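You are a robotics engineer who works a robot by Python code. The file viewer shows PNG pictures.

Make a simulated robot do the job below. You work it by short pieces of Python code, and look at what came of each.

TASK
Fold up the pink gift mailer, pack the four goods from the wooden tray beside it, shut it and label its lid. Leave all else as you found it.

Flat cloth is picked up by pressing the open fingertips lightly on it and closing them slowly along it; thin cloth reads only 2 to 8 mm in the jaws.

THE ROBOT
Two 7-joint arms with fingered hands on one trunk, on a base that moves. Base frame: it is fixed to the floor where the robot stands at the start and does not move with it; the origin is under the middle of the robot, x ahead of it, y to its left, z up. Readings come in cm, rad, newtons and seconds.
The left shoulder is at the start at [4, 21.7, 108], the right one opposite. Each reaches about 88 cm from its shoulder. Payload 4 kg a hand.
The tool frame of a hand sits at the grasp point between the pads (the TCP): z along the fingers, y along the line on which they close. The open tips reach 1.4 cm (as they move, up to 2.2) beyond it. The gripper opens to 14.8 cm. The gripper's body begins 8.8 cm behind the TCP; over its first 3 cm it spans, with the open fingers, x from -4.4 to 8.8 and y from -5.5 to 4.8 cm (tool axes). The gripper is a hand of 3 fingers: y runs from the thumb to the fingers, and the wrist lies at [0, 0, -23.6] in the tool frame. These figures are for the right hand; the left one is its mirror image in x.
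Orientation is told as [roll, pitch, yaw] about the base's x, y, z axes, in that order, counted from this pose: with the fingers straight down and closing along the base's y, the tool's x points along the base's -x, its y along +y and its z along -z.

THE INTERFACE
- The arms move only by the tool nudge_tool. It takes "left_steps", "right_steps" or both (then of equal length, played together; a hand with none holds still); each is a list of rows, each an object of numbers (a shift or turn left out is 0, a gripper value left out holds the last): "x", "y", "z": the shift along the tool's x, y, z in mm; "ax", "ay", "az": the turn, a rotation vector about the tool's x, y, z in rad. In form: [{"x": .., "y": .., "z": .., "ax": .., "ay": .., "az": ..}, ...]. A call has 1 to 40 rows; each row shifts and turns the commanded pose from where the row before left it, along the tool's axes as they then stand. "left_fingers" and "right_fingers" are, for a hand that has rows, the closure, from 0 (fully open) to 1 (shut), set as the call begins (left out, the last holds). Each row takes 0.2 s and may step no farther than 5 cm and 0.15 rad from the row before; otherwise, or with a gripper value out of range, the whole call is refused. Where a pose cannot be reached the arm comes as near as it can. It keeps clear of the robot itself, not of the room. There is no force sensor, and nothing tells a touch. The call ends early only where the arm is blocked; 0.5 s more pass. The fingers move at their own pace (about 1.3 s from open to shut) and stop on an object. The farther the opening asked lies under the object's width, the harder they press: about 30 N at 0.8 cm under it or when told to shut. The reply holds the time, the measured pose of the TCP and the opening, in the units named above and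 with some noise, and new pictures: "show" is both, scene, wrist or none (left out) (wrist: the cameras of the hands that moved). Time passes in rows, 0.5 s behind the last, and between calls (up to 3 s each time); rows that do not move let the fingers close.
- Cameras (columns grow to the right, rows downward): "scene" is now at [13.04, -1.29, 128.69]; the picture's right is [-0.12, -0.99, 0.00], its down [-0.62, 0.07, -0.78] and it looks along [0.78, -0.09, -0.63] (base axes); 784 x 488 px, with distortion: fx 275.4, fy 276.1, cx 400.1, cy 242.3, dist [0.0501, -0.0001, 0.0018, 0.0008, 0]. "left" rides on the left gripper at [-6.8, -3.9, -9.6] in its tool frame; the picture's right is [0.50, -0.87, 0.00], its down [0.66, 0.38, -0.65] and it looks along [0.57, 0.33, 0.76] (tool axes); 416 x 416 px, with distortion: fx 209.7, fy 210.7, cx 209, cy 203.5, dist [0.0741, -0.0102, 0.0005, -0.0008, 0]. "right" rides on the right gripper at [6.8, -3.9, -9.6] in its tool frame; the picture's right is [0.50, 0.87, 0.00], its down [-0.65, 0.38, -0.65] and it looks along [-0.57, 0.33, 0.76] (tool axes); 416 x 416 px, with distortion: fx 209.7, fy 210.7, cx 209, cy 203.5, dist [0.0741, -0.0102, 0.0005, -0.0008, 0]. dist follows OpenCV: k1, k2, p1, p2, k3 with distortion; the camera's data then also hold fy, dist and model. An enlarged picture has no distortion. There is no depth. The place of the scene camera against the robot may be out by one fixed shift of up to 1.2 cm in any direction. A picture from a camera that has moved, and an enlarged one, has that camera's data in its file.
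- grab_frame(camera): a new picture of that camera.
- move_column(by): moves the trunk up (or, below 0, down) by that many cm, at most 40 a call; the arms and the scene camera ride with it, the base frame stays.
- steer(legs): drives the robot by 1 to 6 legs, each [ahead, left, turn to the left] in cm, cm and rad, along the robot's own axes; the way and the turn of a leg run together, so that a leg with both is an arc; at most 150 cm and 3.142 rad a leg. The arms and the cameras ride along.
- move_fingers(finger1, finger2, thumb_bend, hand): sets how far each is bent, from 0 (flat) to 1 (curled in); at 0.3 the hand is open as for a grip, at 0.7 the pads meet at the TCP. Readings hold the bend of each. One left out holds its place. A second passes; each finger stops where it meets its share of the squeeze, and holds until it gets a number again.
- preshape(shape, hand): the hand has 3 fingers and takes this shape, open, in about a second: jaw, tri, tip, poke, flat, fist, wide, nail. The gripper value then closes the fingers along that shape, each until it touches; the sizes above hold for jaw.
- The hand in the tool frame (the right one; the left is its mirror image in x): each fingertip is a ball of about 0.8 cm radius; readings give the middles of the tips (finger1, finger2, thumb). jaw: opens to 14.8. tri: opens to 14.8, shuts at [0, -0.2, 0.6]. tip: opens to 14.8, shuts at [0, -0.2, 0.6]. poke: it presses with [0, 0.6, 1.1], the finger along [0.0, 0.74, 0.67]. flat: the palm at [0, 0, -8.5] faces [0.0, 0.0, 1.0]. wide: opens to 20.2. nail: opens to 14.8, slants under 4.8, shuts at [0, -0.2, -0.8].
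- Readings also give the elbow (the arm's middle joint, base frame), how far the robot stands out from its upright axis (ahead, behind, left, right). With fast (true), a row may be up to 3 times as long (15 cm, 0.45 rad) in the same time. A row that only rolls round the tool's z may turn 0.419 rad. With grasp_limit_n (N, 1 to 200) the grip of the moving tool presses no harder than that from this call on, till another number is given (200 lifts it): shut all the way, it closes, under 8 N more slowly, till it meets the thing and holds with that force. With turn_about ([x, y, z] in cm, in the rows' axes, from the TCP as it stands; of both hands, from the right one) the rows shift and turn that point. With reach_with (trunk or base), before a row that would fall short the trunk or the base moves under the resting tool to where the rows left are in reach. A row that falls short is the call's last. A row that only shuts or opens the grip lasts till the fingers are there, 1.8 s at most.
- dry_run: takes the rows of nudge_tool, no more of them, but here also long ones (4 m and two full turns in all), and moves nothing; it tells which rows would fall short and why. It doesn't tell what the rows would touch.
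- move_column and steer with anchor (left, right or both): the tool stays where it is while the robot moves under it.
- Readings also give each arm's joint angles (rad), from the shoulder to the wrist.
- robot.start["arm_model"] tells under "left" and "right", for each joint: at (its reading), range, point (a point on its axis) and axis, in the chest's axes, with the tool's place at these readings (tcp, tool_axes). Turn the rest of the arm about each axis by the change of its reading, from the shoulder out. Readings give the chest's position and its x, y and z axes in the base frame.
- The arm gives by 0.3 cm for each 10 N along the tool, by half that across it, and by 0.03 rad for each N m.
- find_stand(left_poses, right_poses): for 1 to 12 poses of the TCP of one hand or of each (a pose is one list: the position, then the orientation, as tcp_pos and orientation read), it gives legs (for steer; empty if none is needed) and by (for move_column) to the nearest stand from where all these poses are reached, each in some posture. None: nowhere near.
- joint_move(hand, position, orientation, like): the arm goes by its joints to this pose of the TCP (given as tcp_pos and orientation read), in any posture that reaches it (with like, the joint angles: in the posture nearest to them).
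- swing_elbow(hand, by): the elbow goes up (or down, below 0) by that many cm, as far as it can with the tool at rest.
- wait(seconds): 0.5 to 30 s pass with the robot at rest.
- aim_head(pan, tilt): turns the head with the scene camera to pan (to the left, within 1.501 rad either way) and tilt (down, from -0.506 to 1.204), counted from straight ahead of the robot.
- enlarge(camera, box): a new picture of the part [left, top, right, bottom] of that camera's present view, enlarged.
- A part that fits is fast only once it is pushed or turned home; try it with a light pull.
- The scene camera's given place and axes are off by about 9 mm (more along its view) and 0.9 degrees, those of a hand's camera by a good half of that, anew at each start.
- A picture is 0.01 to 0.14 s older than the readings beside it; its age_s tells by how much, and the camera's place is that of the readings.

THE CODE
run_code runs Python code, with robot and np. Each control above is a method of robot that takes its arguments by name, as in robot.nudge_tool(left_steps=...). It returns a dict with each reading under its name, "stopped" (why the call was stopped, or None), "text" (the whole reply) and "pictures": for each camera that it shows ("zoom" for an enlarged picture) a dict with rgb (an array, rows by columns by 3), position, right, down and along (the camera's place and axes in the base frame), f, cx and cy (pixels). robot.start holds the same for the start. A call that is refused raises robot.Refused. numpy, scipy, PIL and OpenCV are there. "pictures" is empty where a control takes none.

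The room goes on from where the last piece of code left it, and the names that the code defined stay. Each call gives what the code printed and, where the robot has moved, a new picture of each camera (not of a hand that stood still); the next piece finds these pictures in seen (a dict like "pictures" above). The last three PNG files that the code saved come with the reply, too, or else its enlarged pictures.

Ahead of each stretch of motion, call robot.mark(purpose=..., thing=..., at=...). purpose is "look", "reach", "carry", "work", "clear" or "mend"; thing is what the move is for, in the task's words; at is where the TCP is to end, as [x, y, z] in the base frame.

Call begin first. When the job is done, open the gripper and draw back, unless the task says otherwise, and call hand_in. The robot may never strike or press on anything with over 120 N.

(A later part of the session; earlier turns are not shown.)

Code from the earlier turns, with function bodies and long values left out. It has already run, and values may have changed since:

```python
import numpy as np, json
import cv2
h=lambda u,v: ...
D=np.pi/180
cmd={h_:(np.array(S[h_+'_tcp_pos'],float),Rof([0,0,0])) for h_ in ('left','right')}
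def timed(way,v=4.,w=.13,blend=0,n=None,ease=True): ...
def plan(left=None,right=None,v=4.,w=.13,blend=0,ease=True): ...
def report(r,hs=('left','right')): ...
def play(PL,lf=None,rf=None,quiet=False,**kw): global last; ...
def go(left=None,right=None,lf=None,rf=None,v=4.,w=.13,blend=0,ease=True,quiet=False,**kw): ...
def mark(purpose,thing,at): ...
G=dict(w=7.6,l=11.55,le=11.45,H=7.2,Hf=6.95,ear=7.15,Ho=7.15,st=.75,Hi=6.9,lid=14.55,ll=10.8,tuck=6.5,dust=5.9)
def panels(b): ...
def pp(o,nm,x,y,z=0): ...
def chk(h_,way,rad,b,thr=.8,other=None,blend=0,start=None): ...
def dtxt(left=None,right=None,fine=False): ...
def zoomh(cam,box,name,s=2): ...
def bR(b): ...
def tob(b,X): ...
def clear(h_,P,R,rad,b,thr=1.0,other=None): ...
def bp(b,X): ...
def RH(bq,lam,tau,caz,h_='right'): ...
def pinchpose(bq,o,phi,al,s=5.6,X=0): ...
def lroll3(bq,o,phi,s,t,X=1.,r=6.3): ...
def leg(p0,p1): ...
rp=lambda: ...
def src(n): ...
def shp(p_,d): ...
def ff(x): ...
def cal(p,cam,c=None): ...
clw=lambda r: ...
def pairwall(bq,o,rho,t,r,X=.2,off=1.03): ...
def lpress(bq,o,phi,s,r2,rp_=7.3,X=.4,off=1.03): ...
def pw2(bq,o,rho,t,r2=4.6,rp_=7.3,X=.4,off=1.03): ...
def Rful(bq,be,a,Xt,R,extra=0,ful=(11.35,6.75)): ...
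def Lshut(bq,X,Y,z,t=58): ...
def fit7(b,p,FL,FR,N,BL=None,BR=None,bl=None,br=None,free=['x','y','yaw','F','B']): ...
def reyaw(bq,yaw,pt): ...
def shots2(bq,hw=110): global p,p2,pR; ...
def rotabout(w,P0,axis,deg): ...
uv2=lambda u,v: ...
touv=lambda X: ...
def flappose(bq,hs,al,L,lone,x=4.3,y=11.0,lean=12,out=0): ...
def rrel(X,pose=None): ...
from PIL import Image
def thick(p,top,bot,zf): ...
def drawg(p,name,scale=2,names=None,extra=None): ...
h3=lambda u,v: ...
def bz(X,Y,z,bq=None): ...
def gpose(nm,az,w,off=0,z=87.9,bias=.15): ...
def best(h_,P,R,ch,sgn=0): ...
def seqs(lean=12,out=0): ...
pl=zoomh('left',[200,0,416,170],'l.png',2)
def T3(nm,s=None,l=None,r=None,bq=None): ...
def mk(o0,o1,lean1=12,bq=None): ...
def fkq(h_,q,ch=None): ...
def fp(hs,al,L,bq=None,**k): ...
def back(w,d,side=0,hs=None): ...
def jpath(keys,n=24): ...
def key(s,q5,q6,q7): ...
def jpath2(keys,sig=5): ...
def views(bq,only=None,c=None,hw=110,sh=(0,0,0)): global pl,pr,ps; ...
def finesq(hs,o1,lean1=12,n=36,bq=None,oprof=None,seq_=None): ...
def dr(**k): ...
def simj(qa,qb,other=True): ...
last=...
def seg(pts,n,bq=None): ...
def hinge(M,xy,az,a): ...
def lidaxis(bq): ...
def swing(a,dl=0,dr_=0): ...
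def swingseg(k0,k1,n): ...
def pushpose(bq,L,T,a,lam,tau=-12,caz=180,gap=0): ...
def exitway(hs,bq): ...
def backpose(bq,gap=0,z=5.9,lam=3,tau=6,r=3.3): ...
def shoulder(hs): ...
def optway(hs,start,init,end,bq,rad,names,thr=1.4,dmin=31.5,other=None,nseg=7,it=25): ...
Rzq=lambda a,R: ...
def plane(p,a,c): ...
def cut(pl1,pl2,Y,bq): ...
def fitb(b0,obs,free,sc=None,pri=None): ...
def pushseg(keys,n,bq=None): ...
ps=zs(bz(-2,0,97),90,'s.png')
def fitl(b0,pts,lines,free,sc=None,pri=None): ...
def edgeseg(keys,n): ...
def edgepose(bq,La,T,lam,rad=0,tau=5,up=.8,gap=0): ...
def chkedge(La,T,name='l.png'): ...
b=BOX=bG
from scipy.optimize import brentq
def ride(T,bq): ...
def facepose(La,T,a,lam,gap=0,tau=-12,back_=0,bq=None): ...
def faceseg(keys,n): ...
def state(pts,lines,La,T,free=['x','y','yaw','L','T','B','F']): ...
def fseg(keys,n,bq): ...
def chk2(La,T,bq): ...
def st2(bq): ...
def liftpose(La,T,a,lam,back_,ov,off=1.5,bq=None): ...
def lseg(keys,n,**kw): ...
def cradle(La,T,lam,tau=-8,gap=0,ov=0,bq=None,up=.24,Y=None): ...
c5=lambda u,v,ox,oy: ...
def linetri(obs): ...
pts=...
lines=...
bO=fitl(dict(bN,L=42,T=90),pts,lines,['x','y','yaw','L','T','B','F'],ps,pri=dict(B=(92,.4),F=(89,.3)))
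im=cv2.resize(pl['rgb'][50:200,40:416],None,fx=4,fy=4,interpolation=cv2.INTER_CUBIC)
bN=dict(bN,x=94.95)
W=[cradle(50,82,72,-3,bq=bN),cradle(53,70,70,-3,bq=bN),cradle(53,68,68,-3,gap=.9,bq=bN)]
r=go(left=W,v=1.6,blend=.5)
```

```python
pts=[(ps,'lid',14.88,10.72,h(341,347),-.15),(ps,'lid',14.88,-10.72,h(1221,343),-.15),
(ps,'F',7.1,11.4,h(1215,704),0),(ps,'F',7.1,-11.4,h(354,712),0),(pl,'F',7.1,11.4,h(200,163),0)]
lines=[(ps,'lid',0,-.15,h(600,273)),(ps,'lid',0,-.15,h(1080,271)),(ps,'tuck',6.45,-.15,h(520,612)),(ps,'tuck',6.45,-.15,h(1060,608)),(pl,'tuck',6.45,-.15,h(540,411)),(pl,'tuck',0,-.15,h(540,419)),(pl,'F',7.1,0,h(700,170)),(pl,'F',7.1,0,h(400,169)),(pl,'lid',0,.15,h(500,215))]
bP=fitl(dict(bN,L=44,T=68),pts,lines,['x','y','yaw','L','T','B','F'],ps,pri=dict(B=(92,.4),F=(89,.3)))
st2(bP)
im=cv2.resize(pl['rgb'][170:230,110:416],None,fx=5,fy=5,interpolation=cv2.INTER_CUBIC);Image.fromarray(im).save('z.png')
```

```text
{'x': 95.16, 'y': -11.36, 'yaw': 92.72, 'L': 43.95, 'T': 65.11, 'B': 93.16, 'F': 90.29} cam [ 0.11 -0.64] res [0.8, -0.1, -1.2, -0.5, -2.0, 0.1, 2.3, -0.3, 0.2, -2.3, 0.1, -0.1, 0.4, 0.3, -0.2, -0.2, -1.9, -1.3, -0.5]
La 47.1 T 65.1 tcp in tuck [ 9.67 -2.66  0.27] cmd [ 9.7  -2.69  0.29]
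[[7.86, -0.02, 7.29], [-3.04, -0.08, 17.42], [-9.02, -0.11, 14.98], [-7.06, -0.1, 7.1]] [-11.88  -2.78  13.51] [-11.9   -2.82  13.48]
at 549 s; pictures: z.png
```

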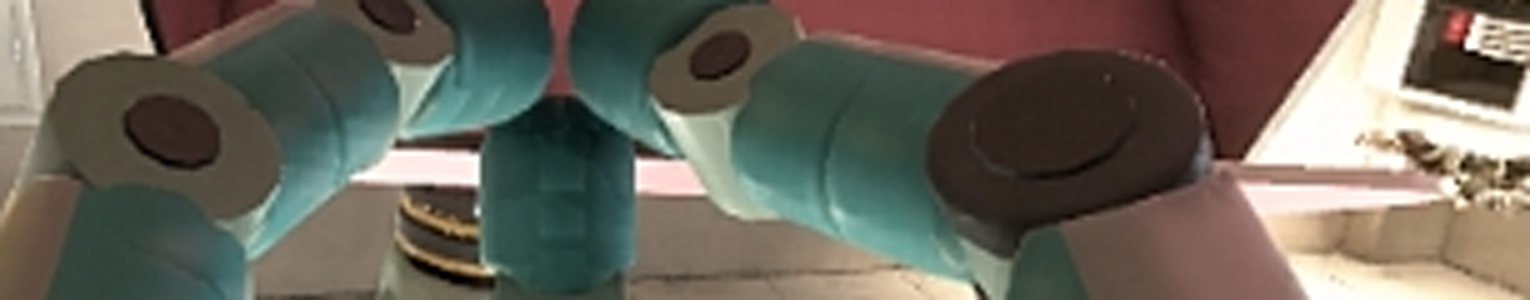

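```python
for Hf in (7.1,7.25,7.4):
    pts=[(ps,'lid',14.88,10.72,h(341,347),-.15),(ps,'lid',14.88,-10.72,h(1221,343),-.15),
    (ps,'F',Hf,11.5,h(1215,704),0),(ps,'F',Hf,-11.5,h(354,712),0),(pl,'F',Hf,11.5,h(200,163),0)]
    lines=[(ps,'lid',0,-.15,h(600,273)),(ps,'lid',0,-.15,h(1080,271)),(ps,'tuck',6.45,-.15,h(520,612)),(ps,'tuck',6.45,-.15,h(1060,608)),(pl,'tuck',6.45,-.15,c5(680,172,110,170)),(pl,'tuck',0,-.15,c5(680,193,110,170)),(pl,'F',Hf,0,h(700,170)),(pl,'F',Hf,0,h(400,169)),(pl,'lid',0,.15,h(500,215)),(ps,'F',0,-.15,h(500,841)),(ps,'F',0,-.15,h(1100,836))]
    bq=fitl(dict(bN,L=44,T=68),pts,lines,['x','y','yaw','L','T','B','F'],ps,pri=dict(B=(92,.4),F=(89,.3)))
    st2(bq)
    if Hf==7.25: bP=bq
```

```text
{'x': 95.13, 'y': -11.27, 'yaw': 92.7, 'L': 44.21, 'T': 65.05, 'B': 92.88, 'F': 90.63} cam [ 0.08 -0.75] res [1.1, -0.0, -1.5, -0.4, -0.4, -0.0, 0.7, -0.4, 0.1, -2.0, 0.3, 0.1, 0.2, 0.2, -0.1, 0.2, -1.7, -1.0, -0.6, -0.1, 0.2]
La 47.1 T 65.0 tcp in tuck [ 9.79 -2.69  0.24] cmd [ 9.82 -2.72  0.26]
[[7.98, 0.01, 7.29], [-2.92, -0.05, 17.42], [-8.89, -0.08, 14.99], [-6.93, -0.07, 7.1]] [-11.88  -2.78  13.51] [-11.9   -2.82  13.48]
{'x': 95.03, 'y': -11.44, 'yaw': 92.68, 'L': 44.18, 'T': 65.38, 'B': 92.94, 'F': 89.8} cam [-0.03 -0.6 ] res [0.8, -0.2, -1.0, -0.5, 0.6, 0.2, -0.3, -0.3, 0.0, -0.3, -0.0, -0.1, 0.4, 0.5, -0.3, -0.4, -0.4, 0.2, -0.5, -0.1, 0.1]
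La 47.1 T 65.4 tcp in tuck [ 9.62 -2.8   0.24] cmd [ 9.65 -2.84  0.26]
[[7.81, 0.11, 7.29], [-3.09, 0.06, 17.42], [-9.05, 0.03, 14.95], [-7.2, 0.04, 7.1]] [-11.88  -2.78  13.51] [-11.9   -2.82  13.48]
{'x': 94.93, 'y': -11.6, 'yaw': 92.66, 'L': 44.12, 'T': 65.7, 'B': 93.03, 'F': 88.97} cam [-0.14 -0.45] res [0.4, -0.5, -0.6, -0.6, 1.5, 0.4, -1.3, -0.2, -0.1, 1.5, -0.3, -0.4, 0.6, 0.7, -0.4, -0.9, 0.8, 1.5, -0.4, -0.0, 0.1]
La 47.1 T 65.7 tcp in tuck [ 9.46 -2.92  0.25] cmd [ 9.49 -2.95  0.26]
[[7.64, 0.22, 7.29], [-3.27, 0.17, 17.41], [-9.21, 0.14, 14.91], [-7.46, 0.15, 7.1]] [-11.88  -2.78  13.51] [-11.9   -2.82  13.48]
at 549 s; pictures: none, as the robot has not moved
```

```python
G['Hf']=7.25
def fp(La,T,a,lam,off,back_=0): return facepose(La,T,a,lam,gap=off-1.72,tau=-3,back_=back_,bq=bP)
A1=[(bp(b,(-10.9,-2.85,16.7)),RH(bP,58,-3,180,'left')),fp(47.1,65.4,4.2,53,2.3)]
A2=[fp(47.1,65.4,3.8,52,1.7),fp(49,80,3.55,57,1.55,.1),fp(53,95,3.2,62,1.3,.2),fp(57.5,108,2.9,67,1.25,.2),fp(62,113,2.75,70,1.25,.2)]
A3=[fp(72,113,2.6,70,1.3,.2)]
for p,R in A1+A2+A3: print(tob(b,p))
print(chk('left',A1,(1,1,1),bP,1.0,blend=.8))
PL1=plan(left=A1+A2[:1],v=2.2,blend=.8)['left']
PL2=timed([PL1[-1]]+A2[1:],1.1,.13,.3,None,False)
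print(len(PL1),len(PL2),dtxt(left=PL1+PL2+A3))
```

```text
[-10.9   -2.85  16.7 ]
[-7.84 -2.96 17.94]
[-7.24 -2.96 17.54]
[-7.04 -2.96 16.02]
[-6.66 -2.96 14.22]
[-6.46 -2.95 12.79]
[-6.6  -2.96 11.65]
[-7.2  -2.96  9.19]
{'tuck': ('f2t', 0.54, 6, [98.4, -19.6, 104.2])}
5 6 every row is in reach
at 549 s; pictures: scene
```

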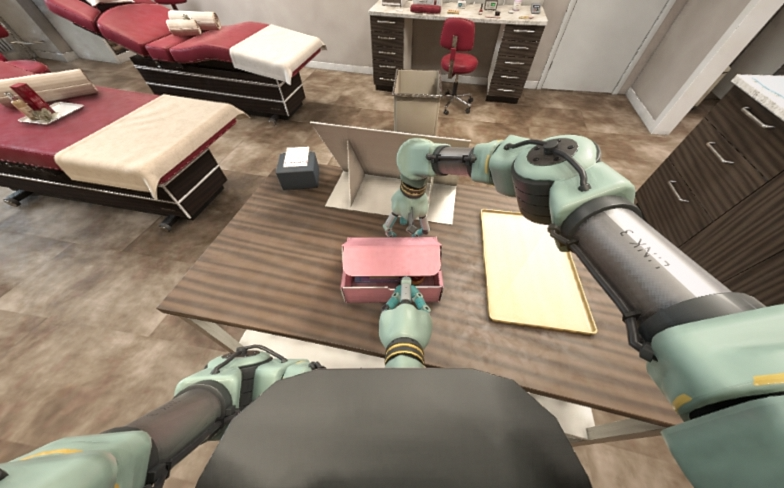

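```python
mark('work','tuck flap of the mailer lid',PL2[-1][0])
r=play({'left':PL1+PL2})
report(r,['right']);print(last['left_fingertips'])
chk2(62,113,bP)
```

```text
left tcp [ 98.24 -18.45  97.85] err [-0.12  -0.041 -0.017] rot [ 0.003 -0.004 -0.005] gap 0.4 bend [0.69, 0.7, 0.69]
   tips [[99.13, -18.07, 97.23], [98.27, -17.7, 98.5], [97.26, -17.95, 97.02]] q [0.63, 0.216, -1.576, 2.061, 0.154, -2.18, 1.141]
right tcp [97.66 -1.32 92.8 ] err [-0.083 -0.106  0.089] rot [-0.001 -0.     0.002] gap 5.0 bend [0.57, 0.56, 0.56]
   tips [[94.77, -2.95, 92.43], [97.44, 2.06, 92.28], [100.49, -2.76, 91.81]] q [1.473, 0.045, -2.025, 0.85, 2.196, -1.241, 0.042]
[[-0.84, 0.52, 0.58], [0.73, 0.47, 0.49], [-0.01, -1.16, 0.74]]
at 552 s; pictures: scene, left, l.png, r.png, s.png
```

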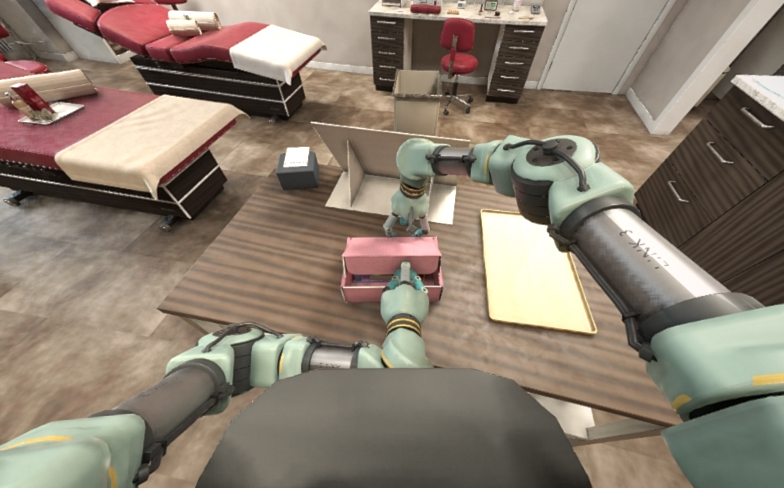

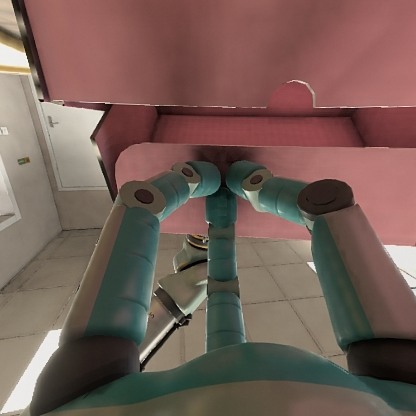

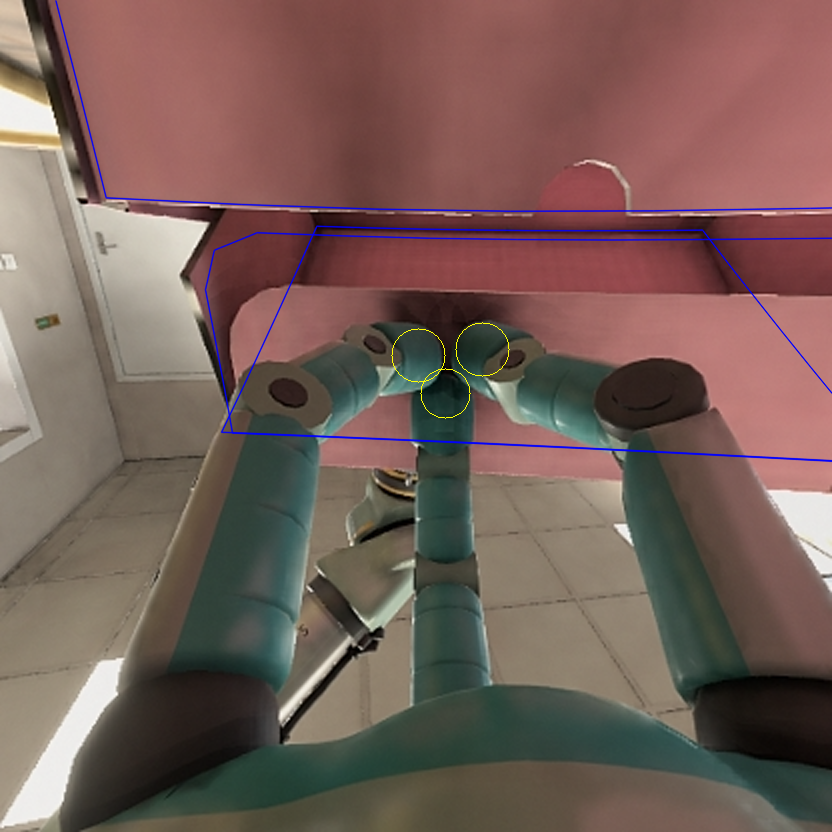

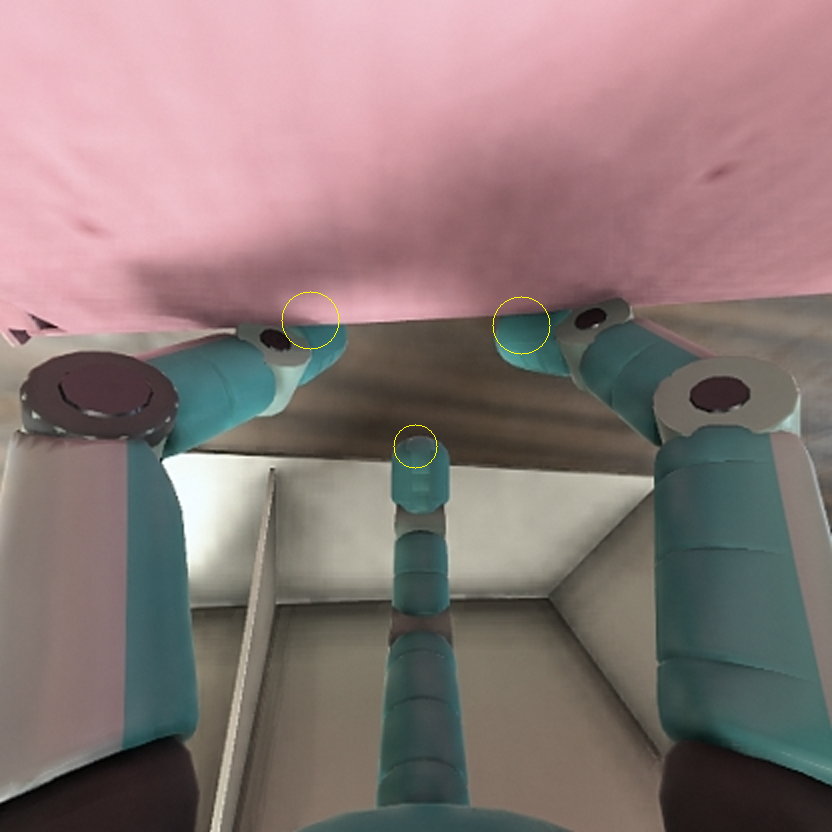

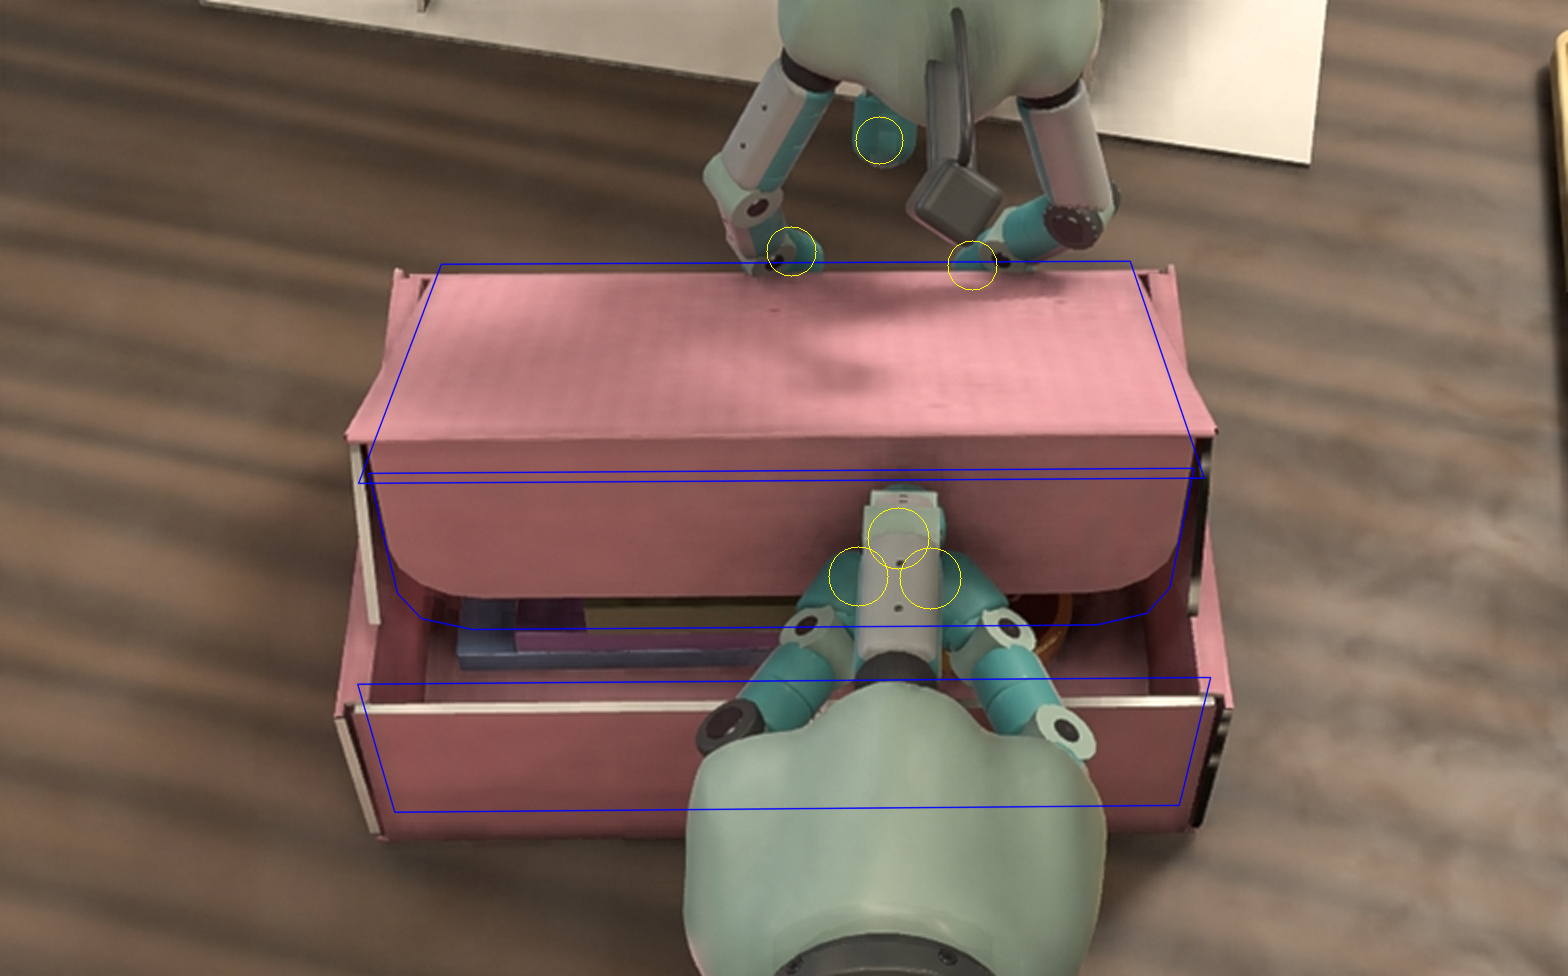

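```python
Hf=7.25
pts=[(ps,'lid',14.88,10.72,h(346,436),-.15),(ps,'lid',14.88,-10.72,h(1217,431),-.15),
(ps,'F',Hf,11.5,h(1215,701),0),(ps,'F',Hf,-11.5,h(355,709),0),(pl,'F',Hf,11.5,h(101,201),-.15)]
lines=[(ps,'lid',0,-.15,h(600,273)),(ps,'lid',0,-.15,h(1080,271)),(ps,'tuck',6.45,-.15,h(520,598)),(ps,'tuck',6.45,-.15,h(1060,593)),(pl,'tuck',6.45,-.15,h(560,293)),(pl,'tuck',6.45,-.15,h(320,287)),(pl,'tuck',0,-.15,h(540,477)),(pl,'F',Hf,-.15,h(700,213)),(pl,'F',Hf,-.15,h(400,212)),(pl,'lid',0,.15,h(500,233)),(ps,'F',0,-.15,h(500,839)),(ps,'F',0,-.15,h(1120,833))]
bQ=fitl(dict(bP,L=54,T=120),pts,lines,['x','y','yaw','L','T','B','F'],ps,pri=dict(B=(92,.4),F=(89,.3)))
st2(bQ)
```

```text
{'x': 94.88, 'y': -11.4, 'yaw': 92.75, 'L': 51.96, 'T': 121.63, 'B': 93.62, 'F': 90.18} cam [-0.18 -0.59] res [0.5, -0.2, -0.5, -0.7, 0.2, -0.2, -0.3, -0.3, 0.1, -2.2, 0.7, 0.4, -0.1, 0.2, 0.4, 0.5, 0.5, -1.4, -1.3, 1.3, -0.2, -0.1]
La 55.6 T 121.6 tcp in tuck [ 4.17 -3.02 -1.95] cmd [ 4.15 -3.14 -1.91]
[[7.77, 0.27, 7.29], [-4.51, 0.2, 15.7], [-4.82, 0.2, 9.25], [-7.11, 0.18, 7.1]] [-6.64 -2.83 11.63] [-6.6  -2.96 11.65]
at 552 s; pictures: none, as the robot has not moved
```

```python
def fq(La,T,a,lam,off,back_=0): return facepose(La,T,a,lam,gap=off-1.72,tau=-3,back_=back_,bq=bQ)
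W=[fq(57.5,112,4.25,68,1.86),fq(62.5,110.5,4.2,68,1.88)]
for p,R in W+[fq(68,110.5,4.15,68,1.92)]: print(tob(b,p))
mark('work','tuck flap of the mailer lid',W[-1][0])
r=go(left=W,v=.9,blend=.3)
report(r,['right']);print(last['left_fingertips'])
chk2(62.5,110.5,bQ)
```

```text
[-7.37 -2.82 11.44]
[-7.79 -2.82 10.22]
[-8.04 -2.82  8.76]
left tcp [ 98.13 -19.73  96.36] err [-0.148 -0.125 -0.078] rot [-0.    -0.006  0.002] gap 0.43 bend [0.69, 0.68, 0.69]
   tips [[99.02, -19.37, 95.73], [98.19, -18.79, 97.22], [97.3, -19.3, 95.67]] q [0.59, 0.213, -1.571, 2.061, 0.154, -2.187, 1.141]
right tcp [97.67 -1.28 92.75] err [-0.073 -0.066  0.039] rot [-0.001 -0.     0.001] gap 5.15 bend [0.57, 0.56, 0.56]
   tips [[94.92, -3.06, 92.46], [97.45, 2.1, 92.23], [100.53, -2.76, 91.86]] q [1.475, 0.047, -2.026, 0.853, 2.194, -1.237, 0.045]
[[-0.84, 0.52, 0.58], [0.95, 0.65, 0.55], [0.03, -0.96, 0.65]]
at 553 s; pictures: scene, left, l.png, r.png, s.png
```

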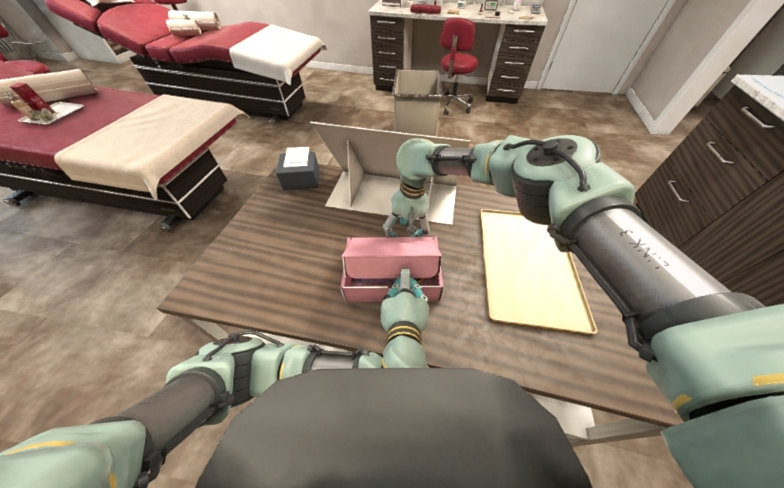

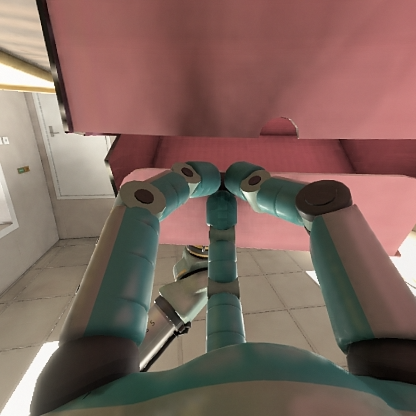

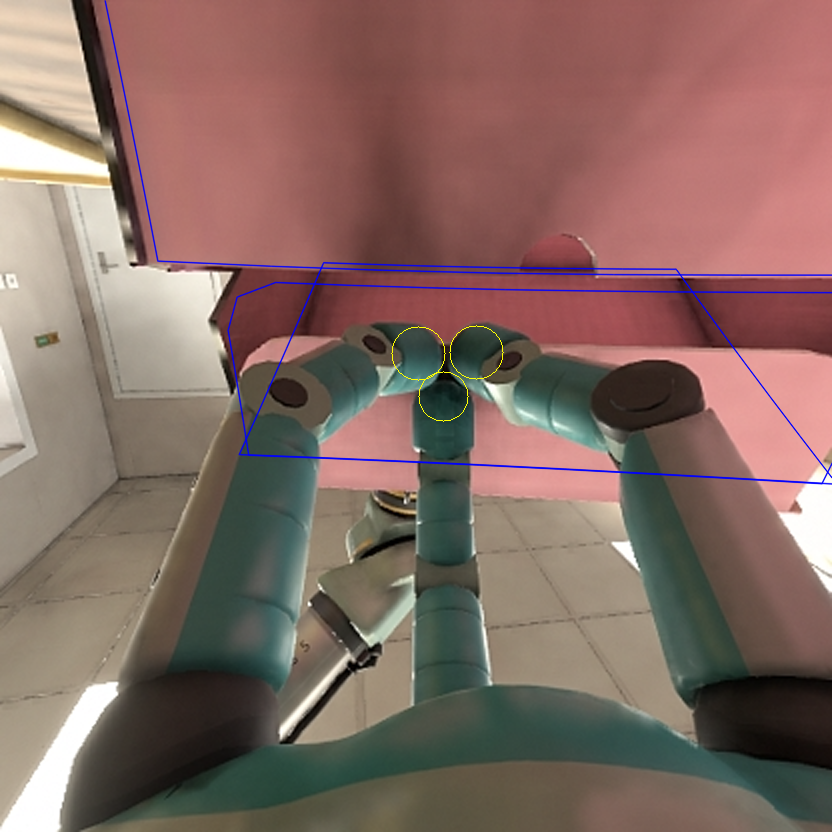

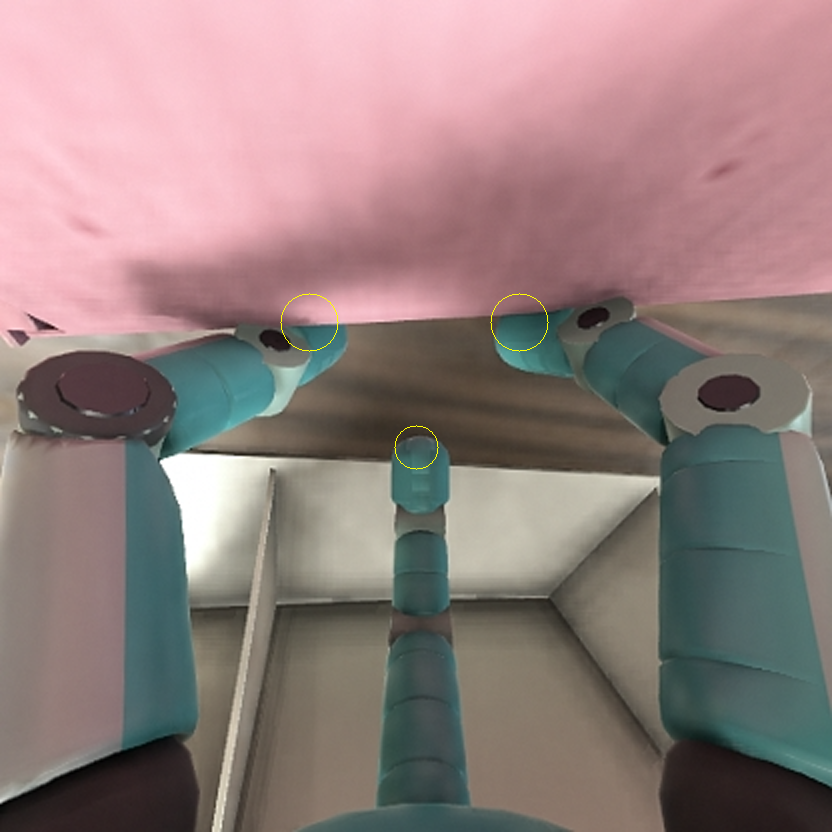

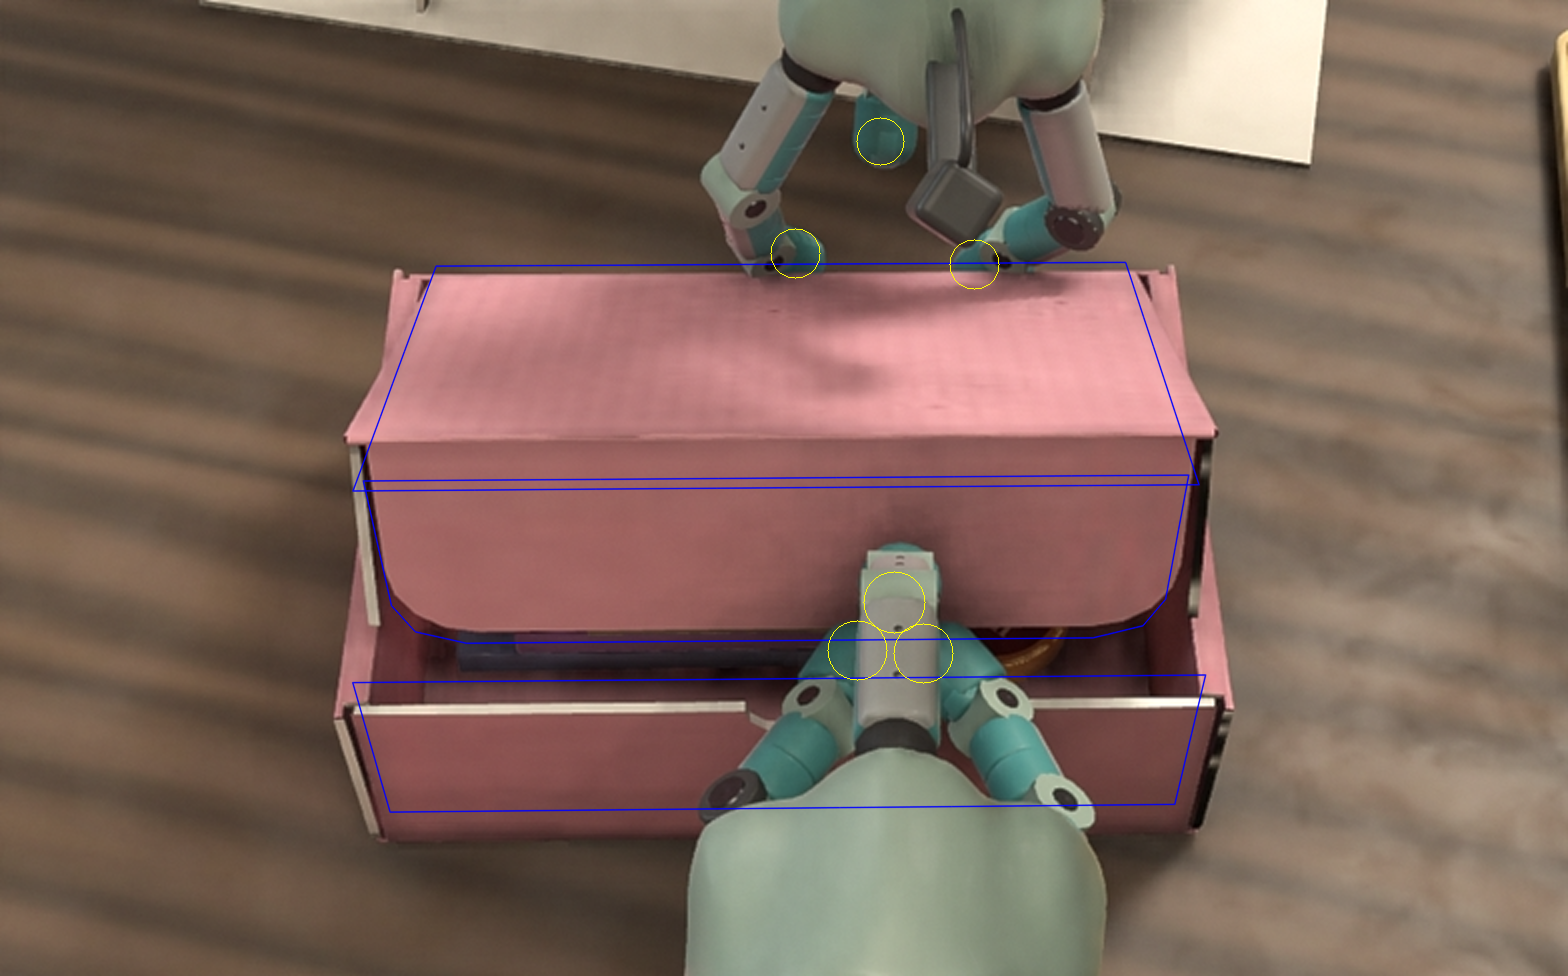

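```python
pts=[(ps,'lid',14.88,10.72,h(345,438),-.15),(ps,'lid',14.88,-10.72,h(1217,433),-.15),
(ps,'F',Hf,11.5,h(1215,702),0),(ps,'F',Hf,-11.5,h(355,710),0),(pl,'F',Hf,11.5,h(147,265),-.15)]
lines=[(ps,'lid',0,-.15,h(600,273)),(ps,'lid',0,-.15,h(1080,271)),(ps,'tuck',6.45,-.15,h(520,630)),(ps,'tuck',6.45,-.15,h(1060,625)),(pl,'tuck',6.45,-.15,h(620,347)),(pl,'tuck',6.45,-.15,h(300,339)),(pl,'tuck',0,-.15,h(540,499)),(pl,'F',Hf,-.15,h(700,277)),(pl,'F',Hf,-.15,h(400,273)),(ps,'F',0,-.15,h(500,840)),(ps,'F',0,-.15,h(1120,834))]
bS=fitl(dict(bQ,T=108),pts,lines,['x','y','yaw','L','T','B','F'],ps,pri=dict(B=(92,.4),F=(89,.3)))
st2(bS)
bT={k:(bS[k]+bQ[k])/2 for k in bS}
RS=3.8;YS=-2.4
def span(La,T,a=3.8,lam=None,up=0,off=1.05,bq=None,hold='low',tau=0):
    """lower tips on the tuck, upper tip on the lid (+up); with lam given, the hand is placed by the lower tips"""
    bq=bq or bT;o=panels(dict(bq,L=La+90-bq['B'],T=T));L_=pp(o,'tuck',a,YS,-off);M=o['lid'][0];n=-M[:3,2];o0=M[:3,3]
    U=lambda l:L_+1.5*RS*(bR(bq)@[np.cos(l*D),0,np.sin(l*D)])
    if lam is None: lam=brentq(lambda l:(U(l)-o0)@n-off-up,10,100)
    R=RH(bq,lam,tau,180,'left');upv=bR(bq)@[np.cos(lam*D),0,np.sin(lam*D)]
    span.info=(round(lam,1),round(float((U(lam)-o0)@n-off),2),round(float(14.88-(U(lam)-o0)@M[:3,0]),2))
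    return (L_+upv*RS/2-R[:,2]*.6,R)
for k in [dict(La=55.6,T=72,lam=52),dict(La=55.6,T=85,lam=54),dict(La=55.6,T=98,lam=54),dict(La=55.6,T=110),dict(La=62,T=111),dict(La=69.5,T=111)]:
    P,R=span(**k);print(k,tob(b,P),span.info,clear('left',P,R,(RS,)*3,dict(bT,L=k['La']+90-bT['B'],T=k['T']),.6))
```

```text
{'x': 94.73, 'y': -11.62, 'yaw': 92.73, 'L': 52.04, 'T': 112.14, 'B': 93.7, 'F': 90.0} cam [-0.33 -0.4 ] res [0.1, -0.4, 0.1, -0.7, 0.7, -0.0, -1.1, -0.2, 0.0, -2.3, 0.5, 0.2, 0.1, 0.4, 0.1, 1.1, -0.1, -0.9, -1.0, -0.2, -0.1]
La 55.7 T 112.1 tcp in tuck [ 6.07 -3.01 -1.95] cmd [ 5.96 -3.16 -1.85]
[[7.55, 0.43, 7.28], [-4.75, 0.36, 15.66], [-6.11, 0.35, 9.35], [-7.34, 0.34, 7.1]] [-7.91 -2.67 10.14] [-7.79 -2.82 10.22]
{'La': 55.6, 'T': 72, 'lam': 52} [-7.56 -2.14 16.07] (52, 1.35, -1.81) {'tuck': ('f2t', 0.1)}
{'La': 55.6, 'T': 85, 'lam': 54} [-7.2  -2.14 15.31] (54, 0.95, -1.22) {'tuck': ('f2t', 0.1)}
{'La': 55.6, 'T': 98, 'lam': 54} [-6.61 -2.13 14.64] (54, 0.74, -0.35) {'tuck': ('f0t', 0.1)}
Traceback (most recent call last):
  File "code380", line 17, in <module>
    P,R=span(**k);print(k,tob(b,P),span.info,clear('left',P,R,(RS,)*3,dict(bT,L=k['La']+90-bT['B'],T=k['T']),.6))
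        ~~~~^^^^^
  File "code380", line 12, in span
    if lam is None: lam=brentq(lambda l:(U(l)-o0)@n-off-up,10,100)
                        ~~~~~~^^^^^^^^^^^^^^^^^^^^^^^^^^^^^^^^^^^^
ValueError: f(a) and f(b) must have different signs
at 553 s; pictures: none, as the robot has not moved
```

```python
W=[cradle(56.5,88,64,-2,bq=bT,gap=.1),cradle(56.5,72,58,-1,bq=bT,gap=.2),cradle(55.6,65,52,0,gap=1.1,bq=bT,up=-.4)]
for p,R in W: print(tob(b,p))
t=dtxt(left=W);print(t)
if 'every row' in t:
    mark('mend','tuck flap of the mailer lid',W[-1][0])
    r=go(left=W,v=2.0,blend=.6)
    report(r,['right']);print(last['left_fingertips'])
    chk2(55.6,65,bT)
```

```text
[-9.75 -2.71 10.6 ]
[-11.1   -2.74  12.02]
[-11.72  -2.76  14.14]
every row is in reach
left tcp [ 98.31 -23.56 100.39] err [-0.073 -0.027  0.028] rot [ 0.001  0.002 -0.   ] gap 0.52 bend [0.69, 0.69, 0.68]
   tips [[99.17, -23.35, 99.66], [98.25, -22.5, 100.76], [97.45, -23.51, 99.66]] q [0.384, 0.028, -1.201, 2.26, 0.545, -2.615, 0.96]
right tcp [97.69 -1.29 92.73] err [-0.053 -0.076  0.019] rot [-0.001 -0.     0.001] gap 4.95 bend [0.56, 0.56, 0.57]
   tips [[94.78, -3.03, 92.36], [97.47, 2.09, 92.21], [100.51, -2.76, 91.8]] q [1.475, 0.047, -2.026, 0.853, 2.194, -1.237, 0.045]
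[[-0.84, 0.52, 0.58], [0.82, 0.46, 0.61], [-0.03, -1.0, 0.52]]
at 555 s; pictures: scene, left, l.png, r.png, s.png
```

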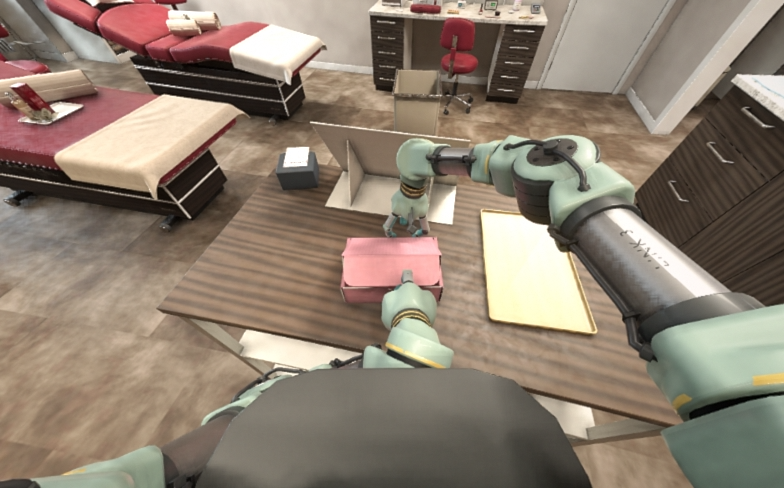

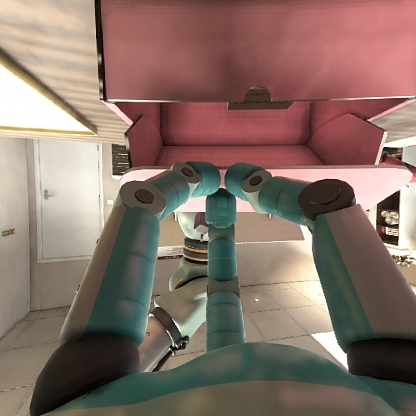

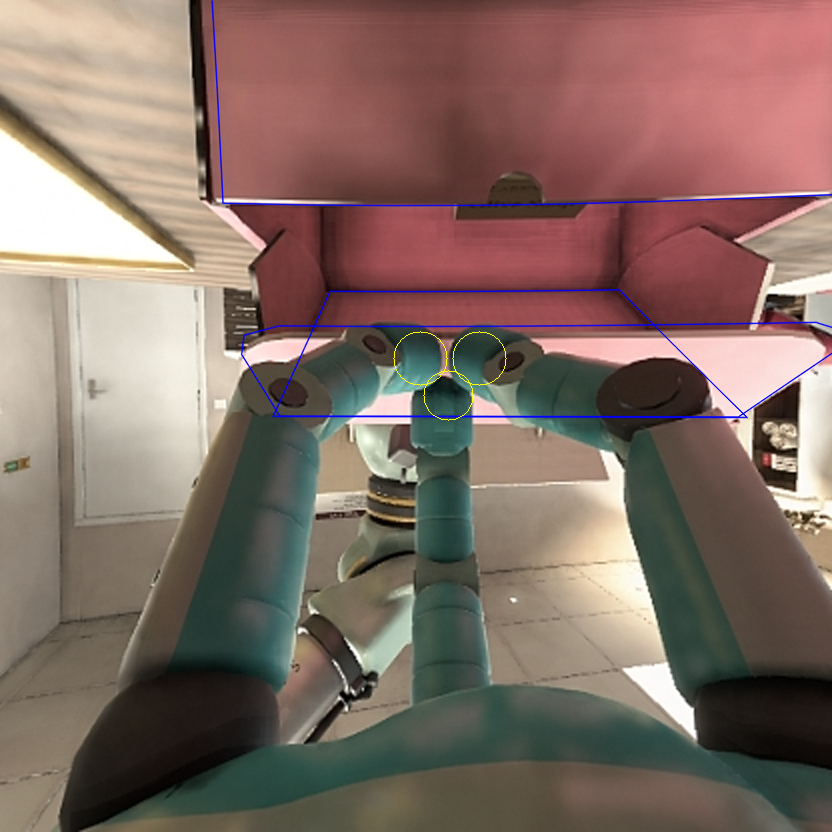

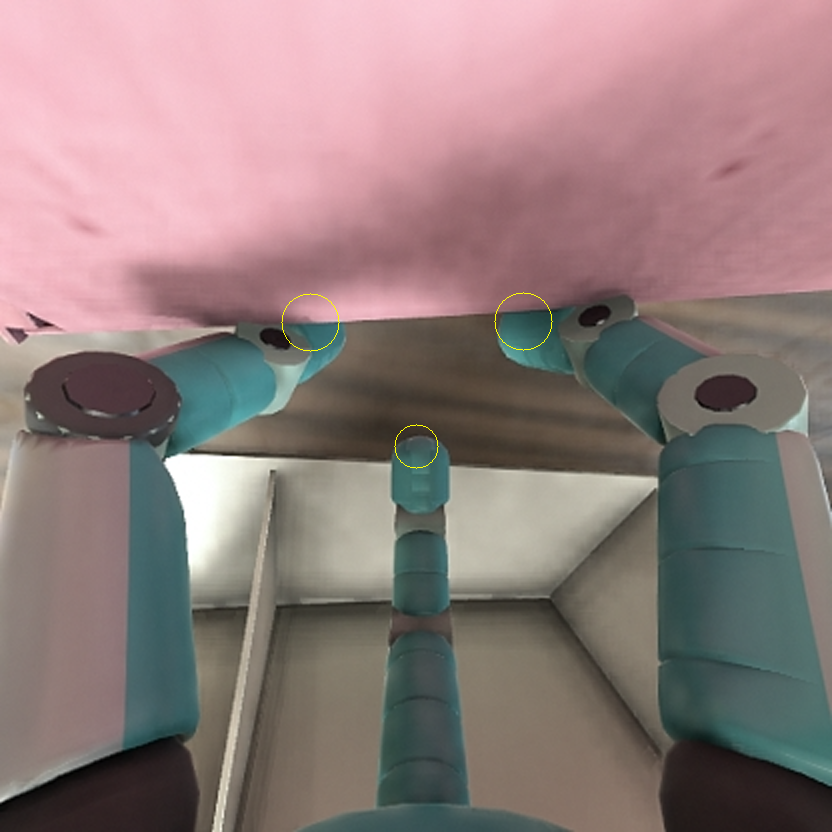

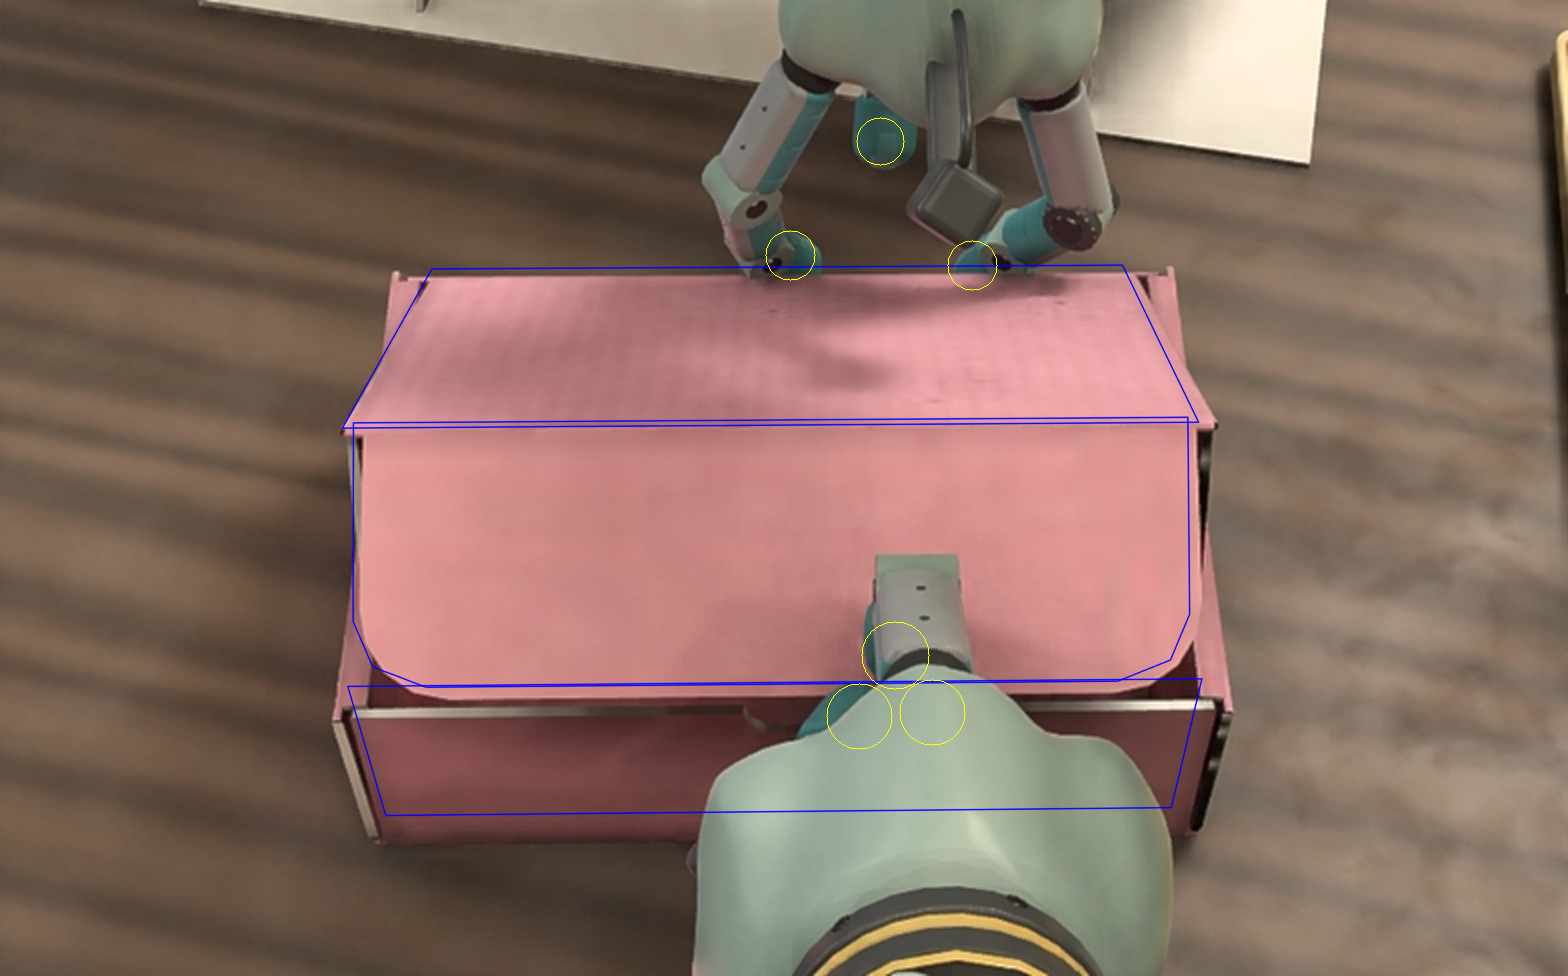

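```python
RS=3.55
def span(La,T,a=3.8,lam=None,up=0,off=1.05,bq=None,tau=0):
    bq=bq or bT;o=panels(dict(bq,L=La+90-bq['B'],T=T));L_=pp(o,'tuck',a,YS,-off);M=o['lid'][0];n=-M[:3,2];o0=M[:3,3]
    U=lambda l:L_+1.5*RS*(bR(bq)@[np.cos(l*D),0,np.sin(l*D)])
    if lam is None: lam=brentq(lambda l:(U(l)-o0)@n-1.05-up,La-60,La)
    R=RH(bq,lam,tau,180,'left');upv=bR(bq)@[np.cos(lam*D),0,np.sin(lam*D)]
    span.info=(round(lam,1),round(float((U(lam)-o0)@n-1.05),2),round(float(14.88-(U(lam)-o0)@M[:3,0]),2))
    return (L_+upv*RS/2-R[:,2]*.6,R)
KS=[dict(La=55,T=65,a=4.2,lam=40,off=1.7),dict(La=55,T=72,a=3.6,lam=37),dict(La=55,T=90,a=3.4,lam=36),dict(La=55,T=106,a=3.4,lam=36),dict(La=57,T=112,a=3.7),dict(La=62,T=112,a=3.7),dict(La=69.5,T=112,a=3.7)]
oth=(cmd['right'][0],cmd['right'][1],(3.3,)*3)
WS=[]
for k in KS:
    P,R=span(**k);WS.append((P,R));print(k,tob(b,P),span.info,clear('left',P,R,(RS,)*3,dict(bT,L=k['La']+90-bT['B'],T=k['T']),.8,other=oth))
W0=[(bp(b,(-10.4,-2.5,16.3)),RH(bT,45,0,180,'left'))]
print(chk('left',W0+WS[:1],(RS,)*3,dict(bT,L=55+90-bT['B'],T=65),1.2,blend=.6))
PL1=plan(left=W0+WS[:2],v=1.8,blend=.6)['left']
PL2=timed([PL1[-1]]+WS[2:6],1.0,.13,.3,None,False)
print(len(PL1),len(PL2),dtxt(left=PL1+PL2+WS[6:]))
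```

```text
{'La': 55, 'T': 65, 'a': 4.2, 'lam': 40, 'off': 1.7} [-8.03 -2.14 16.79] (40, 1.01, -1.94) {'tuck': ('f2t', 0.75)}
{'La': 55, 'T': 72, 'a': 3.6, 'lam': 37} [-6.97 -2.14 16.04] (37, 0.92, -0.47) {'tuck': ('f2t', 0.1)}
{'La': 55, 'T': 90, 'a': 3.4, 'lam': 36} [-6.24 -2.13 15.17] (36, 0.58, 0.68) {'lid': ('f1t', 0.68), 'tuck': ('f0t', 0.1)}
{'La': 55, 'T': 106, 'a': 3.4, 'lam': 36} [-5.53 -2.13 14.48] (36, 0.43, 1.66) {'lid': ('f1t', 0.53), 'tuck': ('f0t', 0.1)}
{'La': 57, 'T': 112, 'a': 3.7} [-5.39 -2.13 13.43] (33.2, -0.0, 2.56) {'lid': ('f1t', 0.1), 'tuck': ('f0t', 0.1)}
{'La': 62, 'T': 112, 'a': 3.7} [-5.88 -2.13 12.27] (38.2, 0.0, 2.56) {'lid': ('f1t', 0.1), 'tuck': ('f0t', 0.1)}
{'La': 69.5, 'T': 112, 'a': 3.7} [-6.41 -2.13 10.46] (45.7, 0.0, 2.56) {'F': ('f2t', 0.57), 'lid': ('f1t', 0.1), 'tuck': ('f0t', 0.1)}
{'tuck': ('f2t', 0.75, 4, [97.6, -19.9, 103.0])}
5 5 left hand would fall short: row 3, 4 (row 3: the arm would meet the robot's body; short by 0.9 cm and 0.035 rad; another posture of the arm reaches the last pose; with reach_with the robot looks for a place from which the rows are
at 555 s; pictures: scene
```

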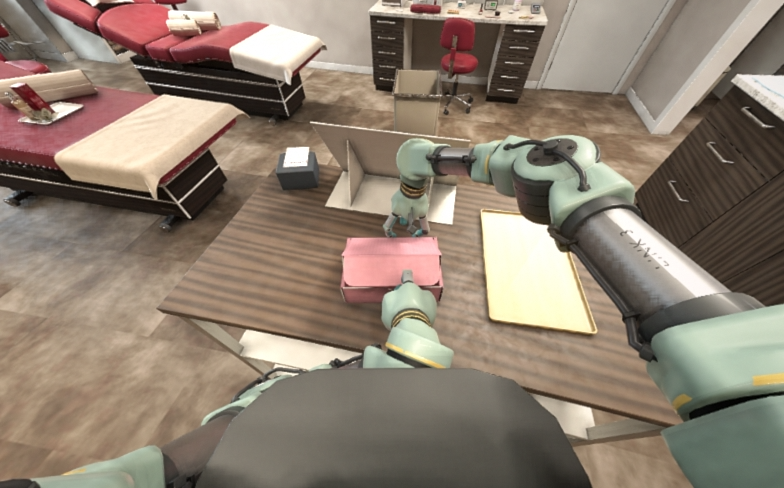

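```python
def span2(La,T,lam,up=0,tau=0):
    def f(a):
        span(La,T,a,lam,tau=tau);return span.info[1]-up
    a=brentq(f,1.5,6,xtol=.01);out=span(La,T,a,lam,tau=tau);span2.a=round(a,2);return out
for lam,tau in [(44,0),(44,-3),(46,-3)]:
    WS=[span(55,65,4.2,lam+3,off=1.7,tau=tau),span(55,72,3.7,lam+1,tau=tau),span(55,90,3.5,lam,tau=tau),span(55,106,3.6,lam-1,tau=tau)]
    for La,T,l in [(57,112,lam-3),(62,112,lam-3),(69.5,112,lam-1)]:
        WS.append(span2(La,T,l,tau=tau));print(span2.a,span.info)
    W0=[(bp(b,(-10.4,-2.5,16.3)),RH(bT,lam+6,tau,180,'left'))]
    PL1=plan(left=W0+WS[:2],v=1.8,blend=.6)['left']
    PL2=timed([PL1[-1]]+WS[2:6],1.0,.13,.3,None,False)
    t=dtxt(left=PL1+PL2+WS[6:]);print(lam,tau,len(PL1),len(PL2),t)
    if 'every row' in t: break
print(chk('left',W0+WS[:1],(RS,)*3,dict(bT,L=55+90-bT['B'],T=65),1.2,blend=.6))
for p,R in PL1+PL2: print(tob(b,p))
```

```text
3.96 (41, 0.0, 1.98)
3.8 (41, 0.0, 2.36)
3.58 (43, 0.0, 2.74)
44 0 5 5 every row is in reach
{'tuck': ('f2t', 0.75, 4, [97.6, -20.1, 103.1])}
[-11.43  -2.7   14.62]
[-10.62  -2.54  15.95]
[-9.14 -2.29 16.65]
[-7.71 -2.14 16.47]
[-7.27 -2.14 16.11]
[-6.7  -2.13 15.42]
[-6.1  -2.13 14.75]
[-5.73 -2.13 13.96]
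[-5.72 -2.13 13.08]
[-5.96 -2.13 12.21]
at 555 s; pictures: scene
```

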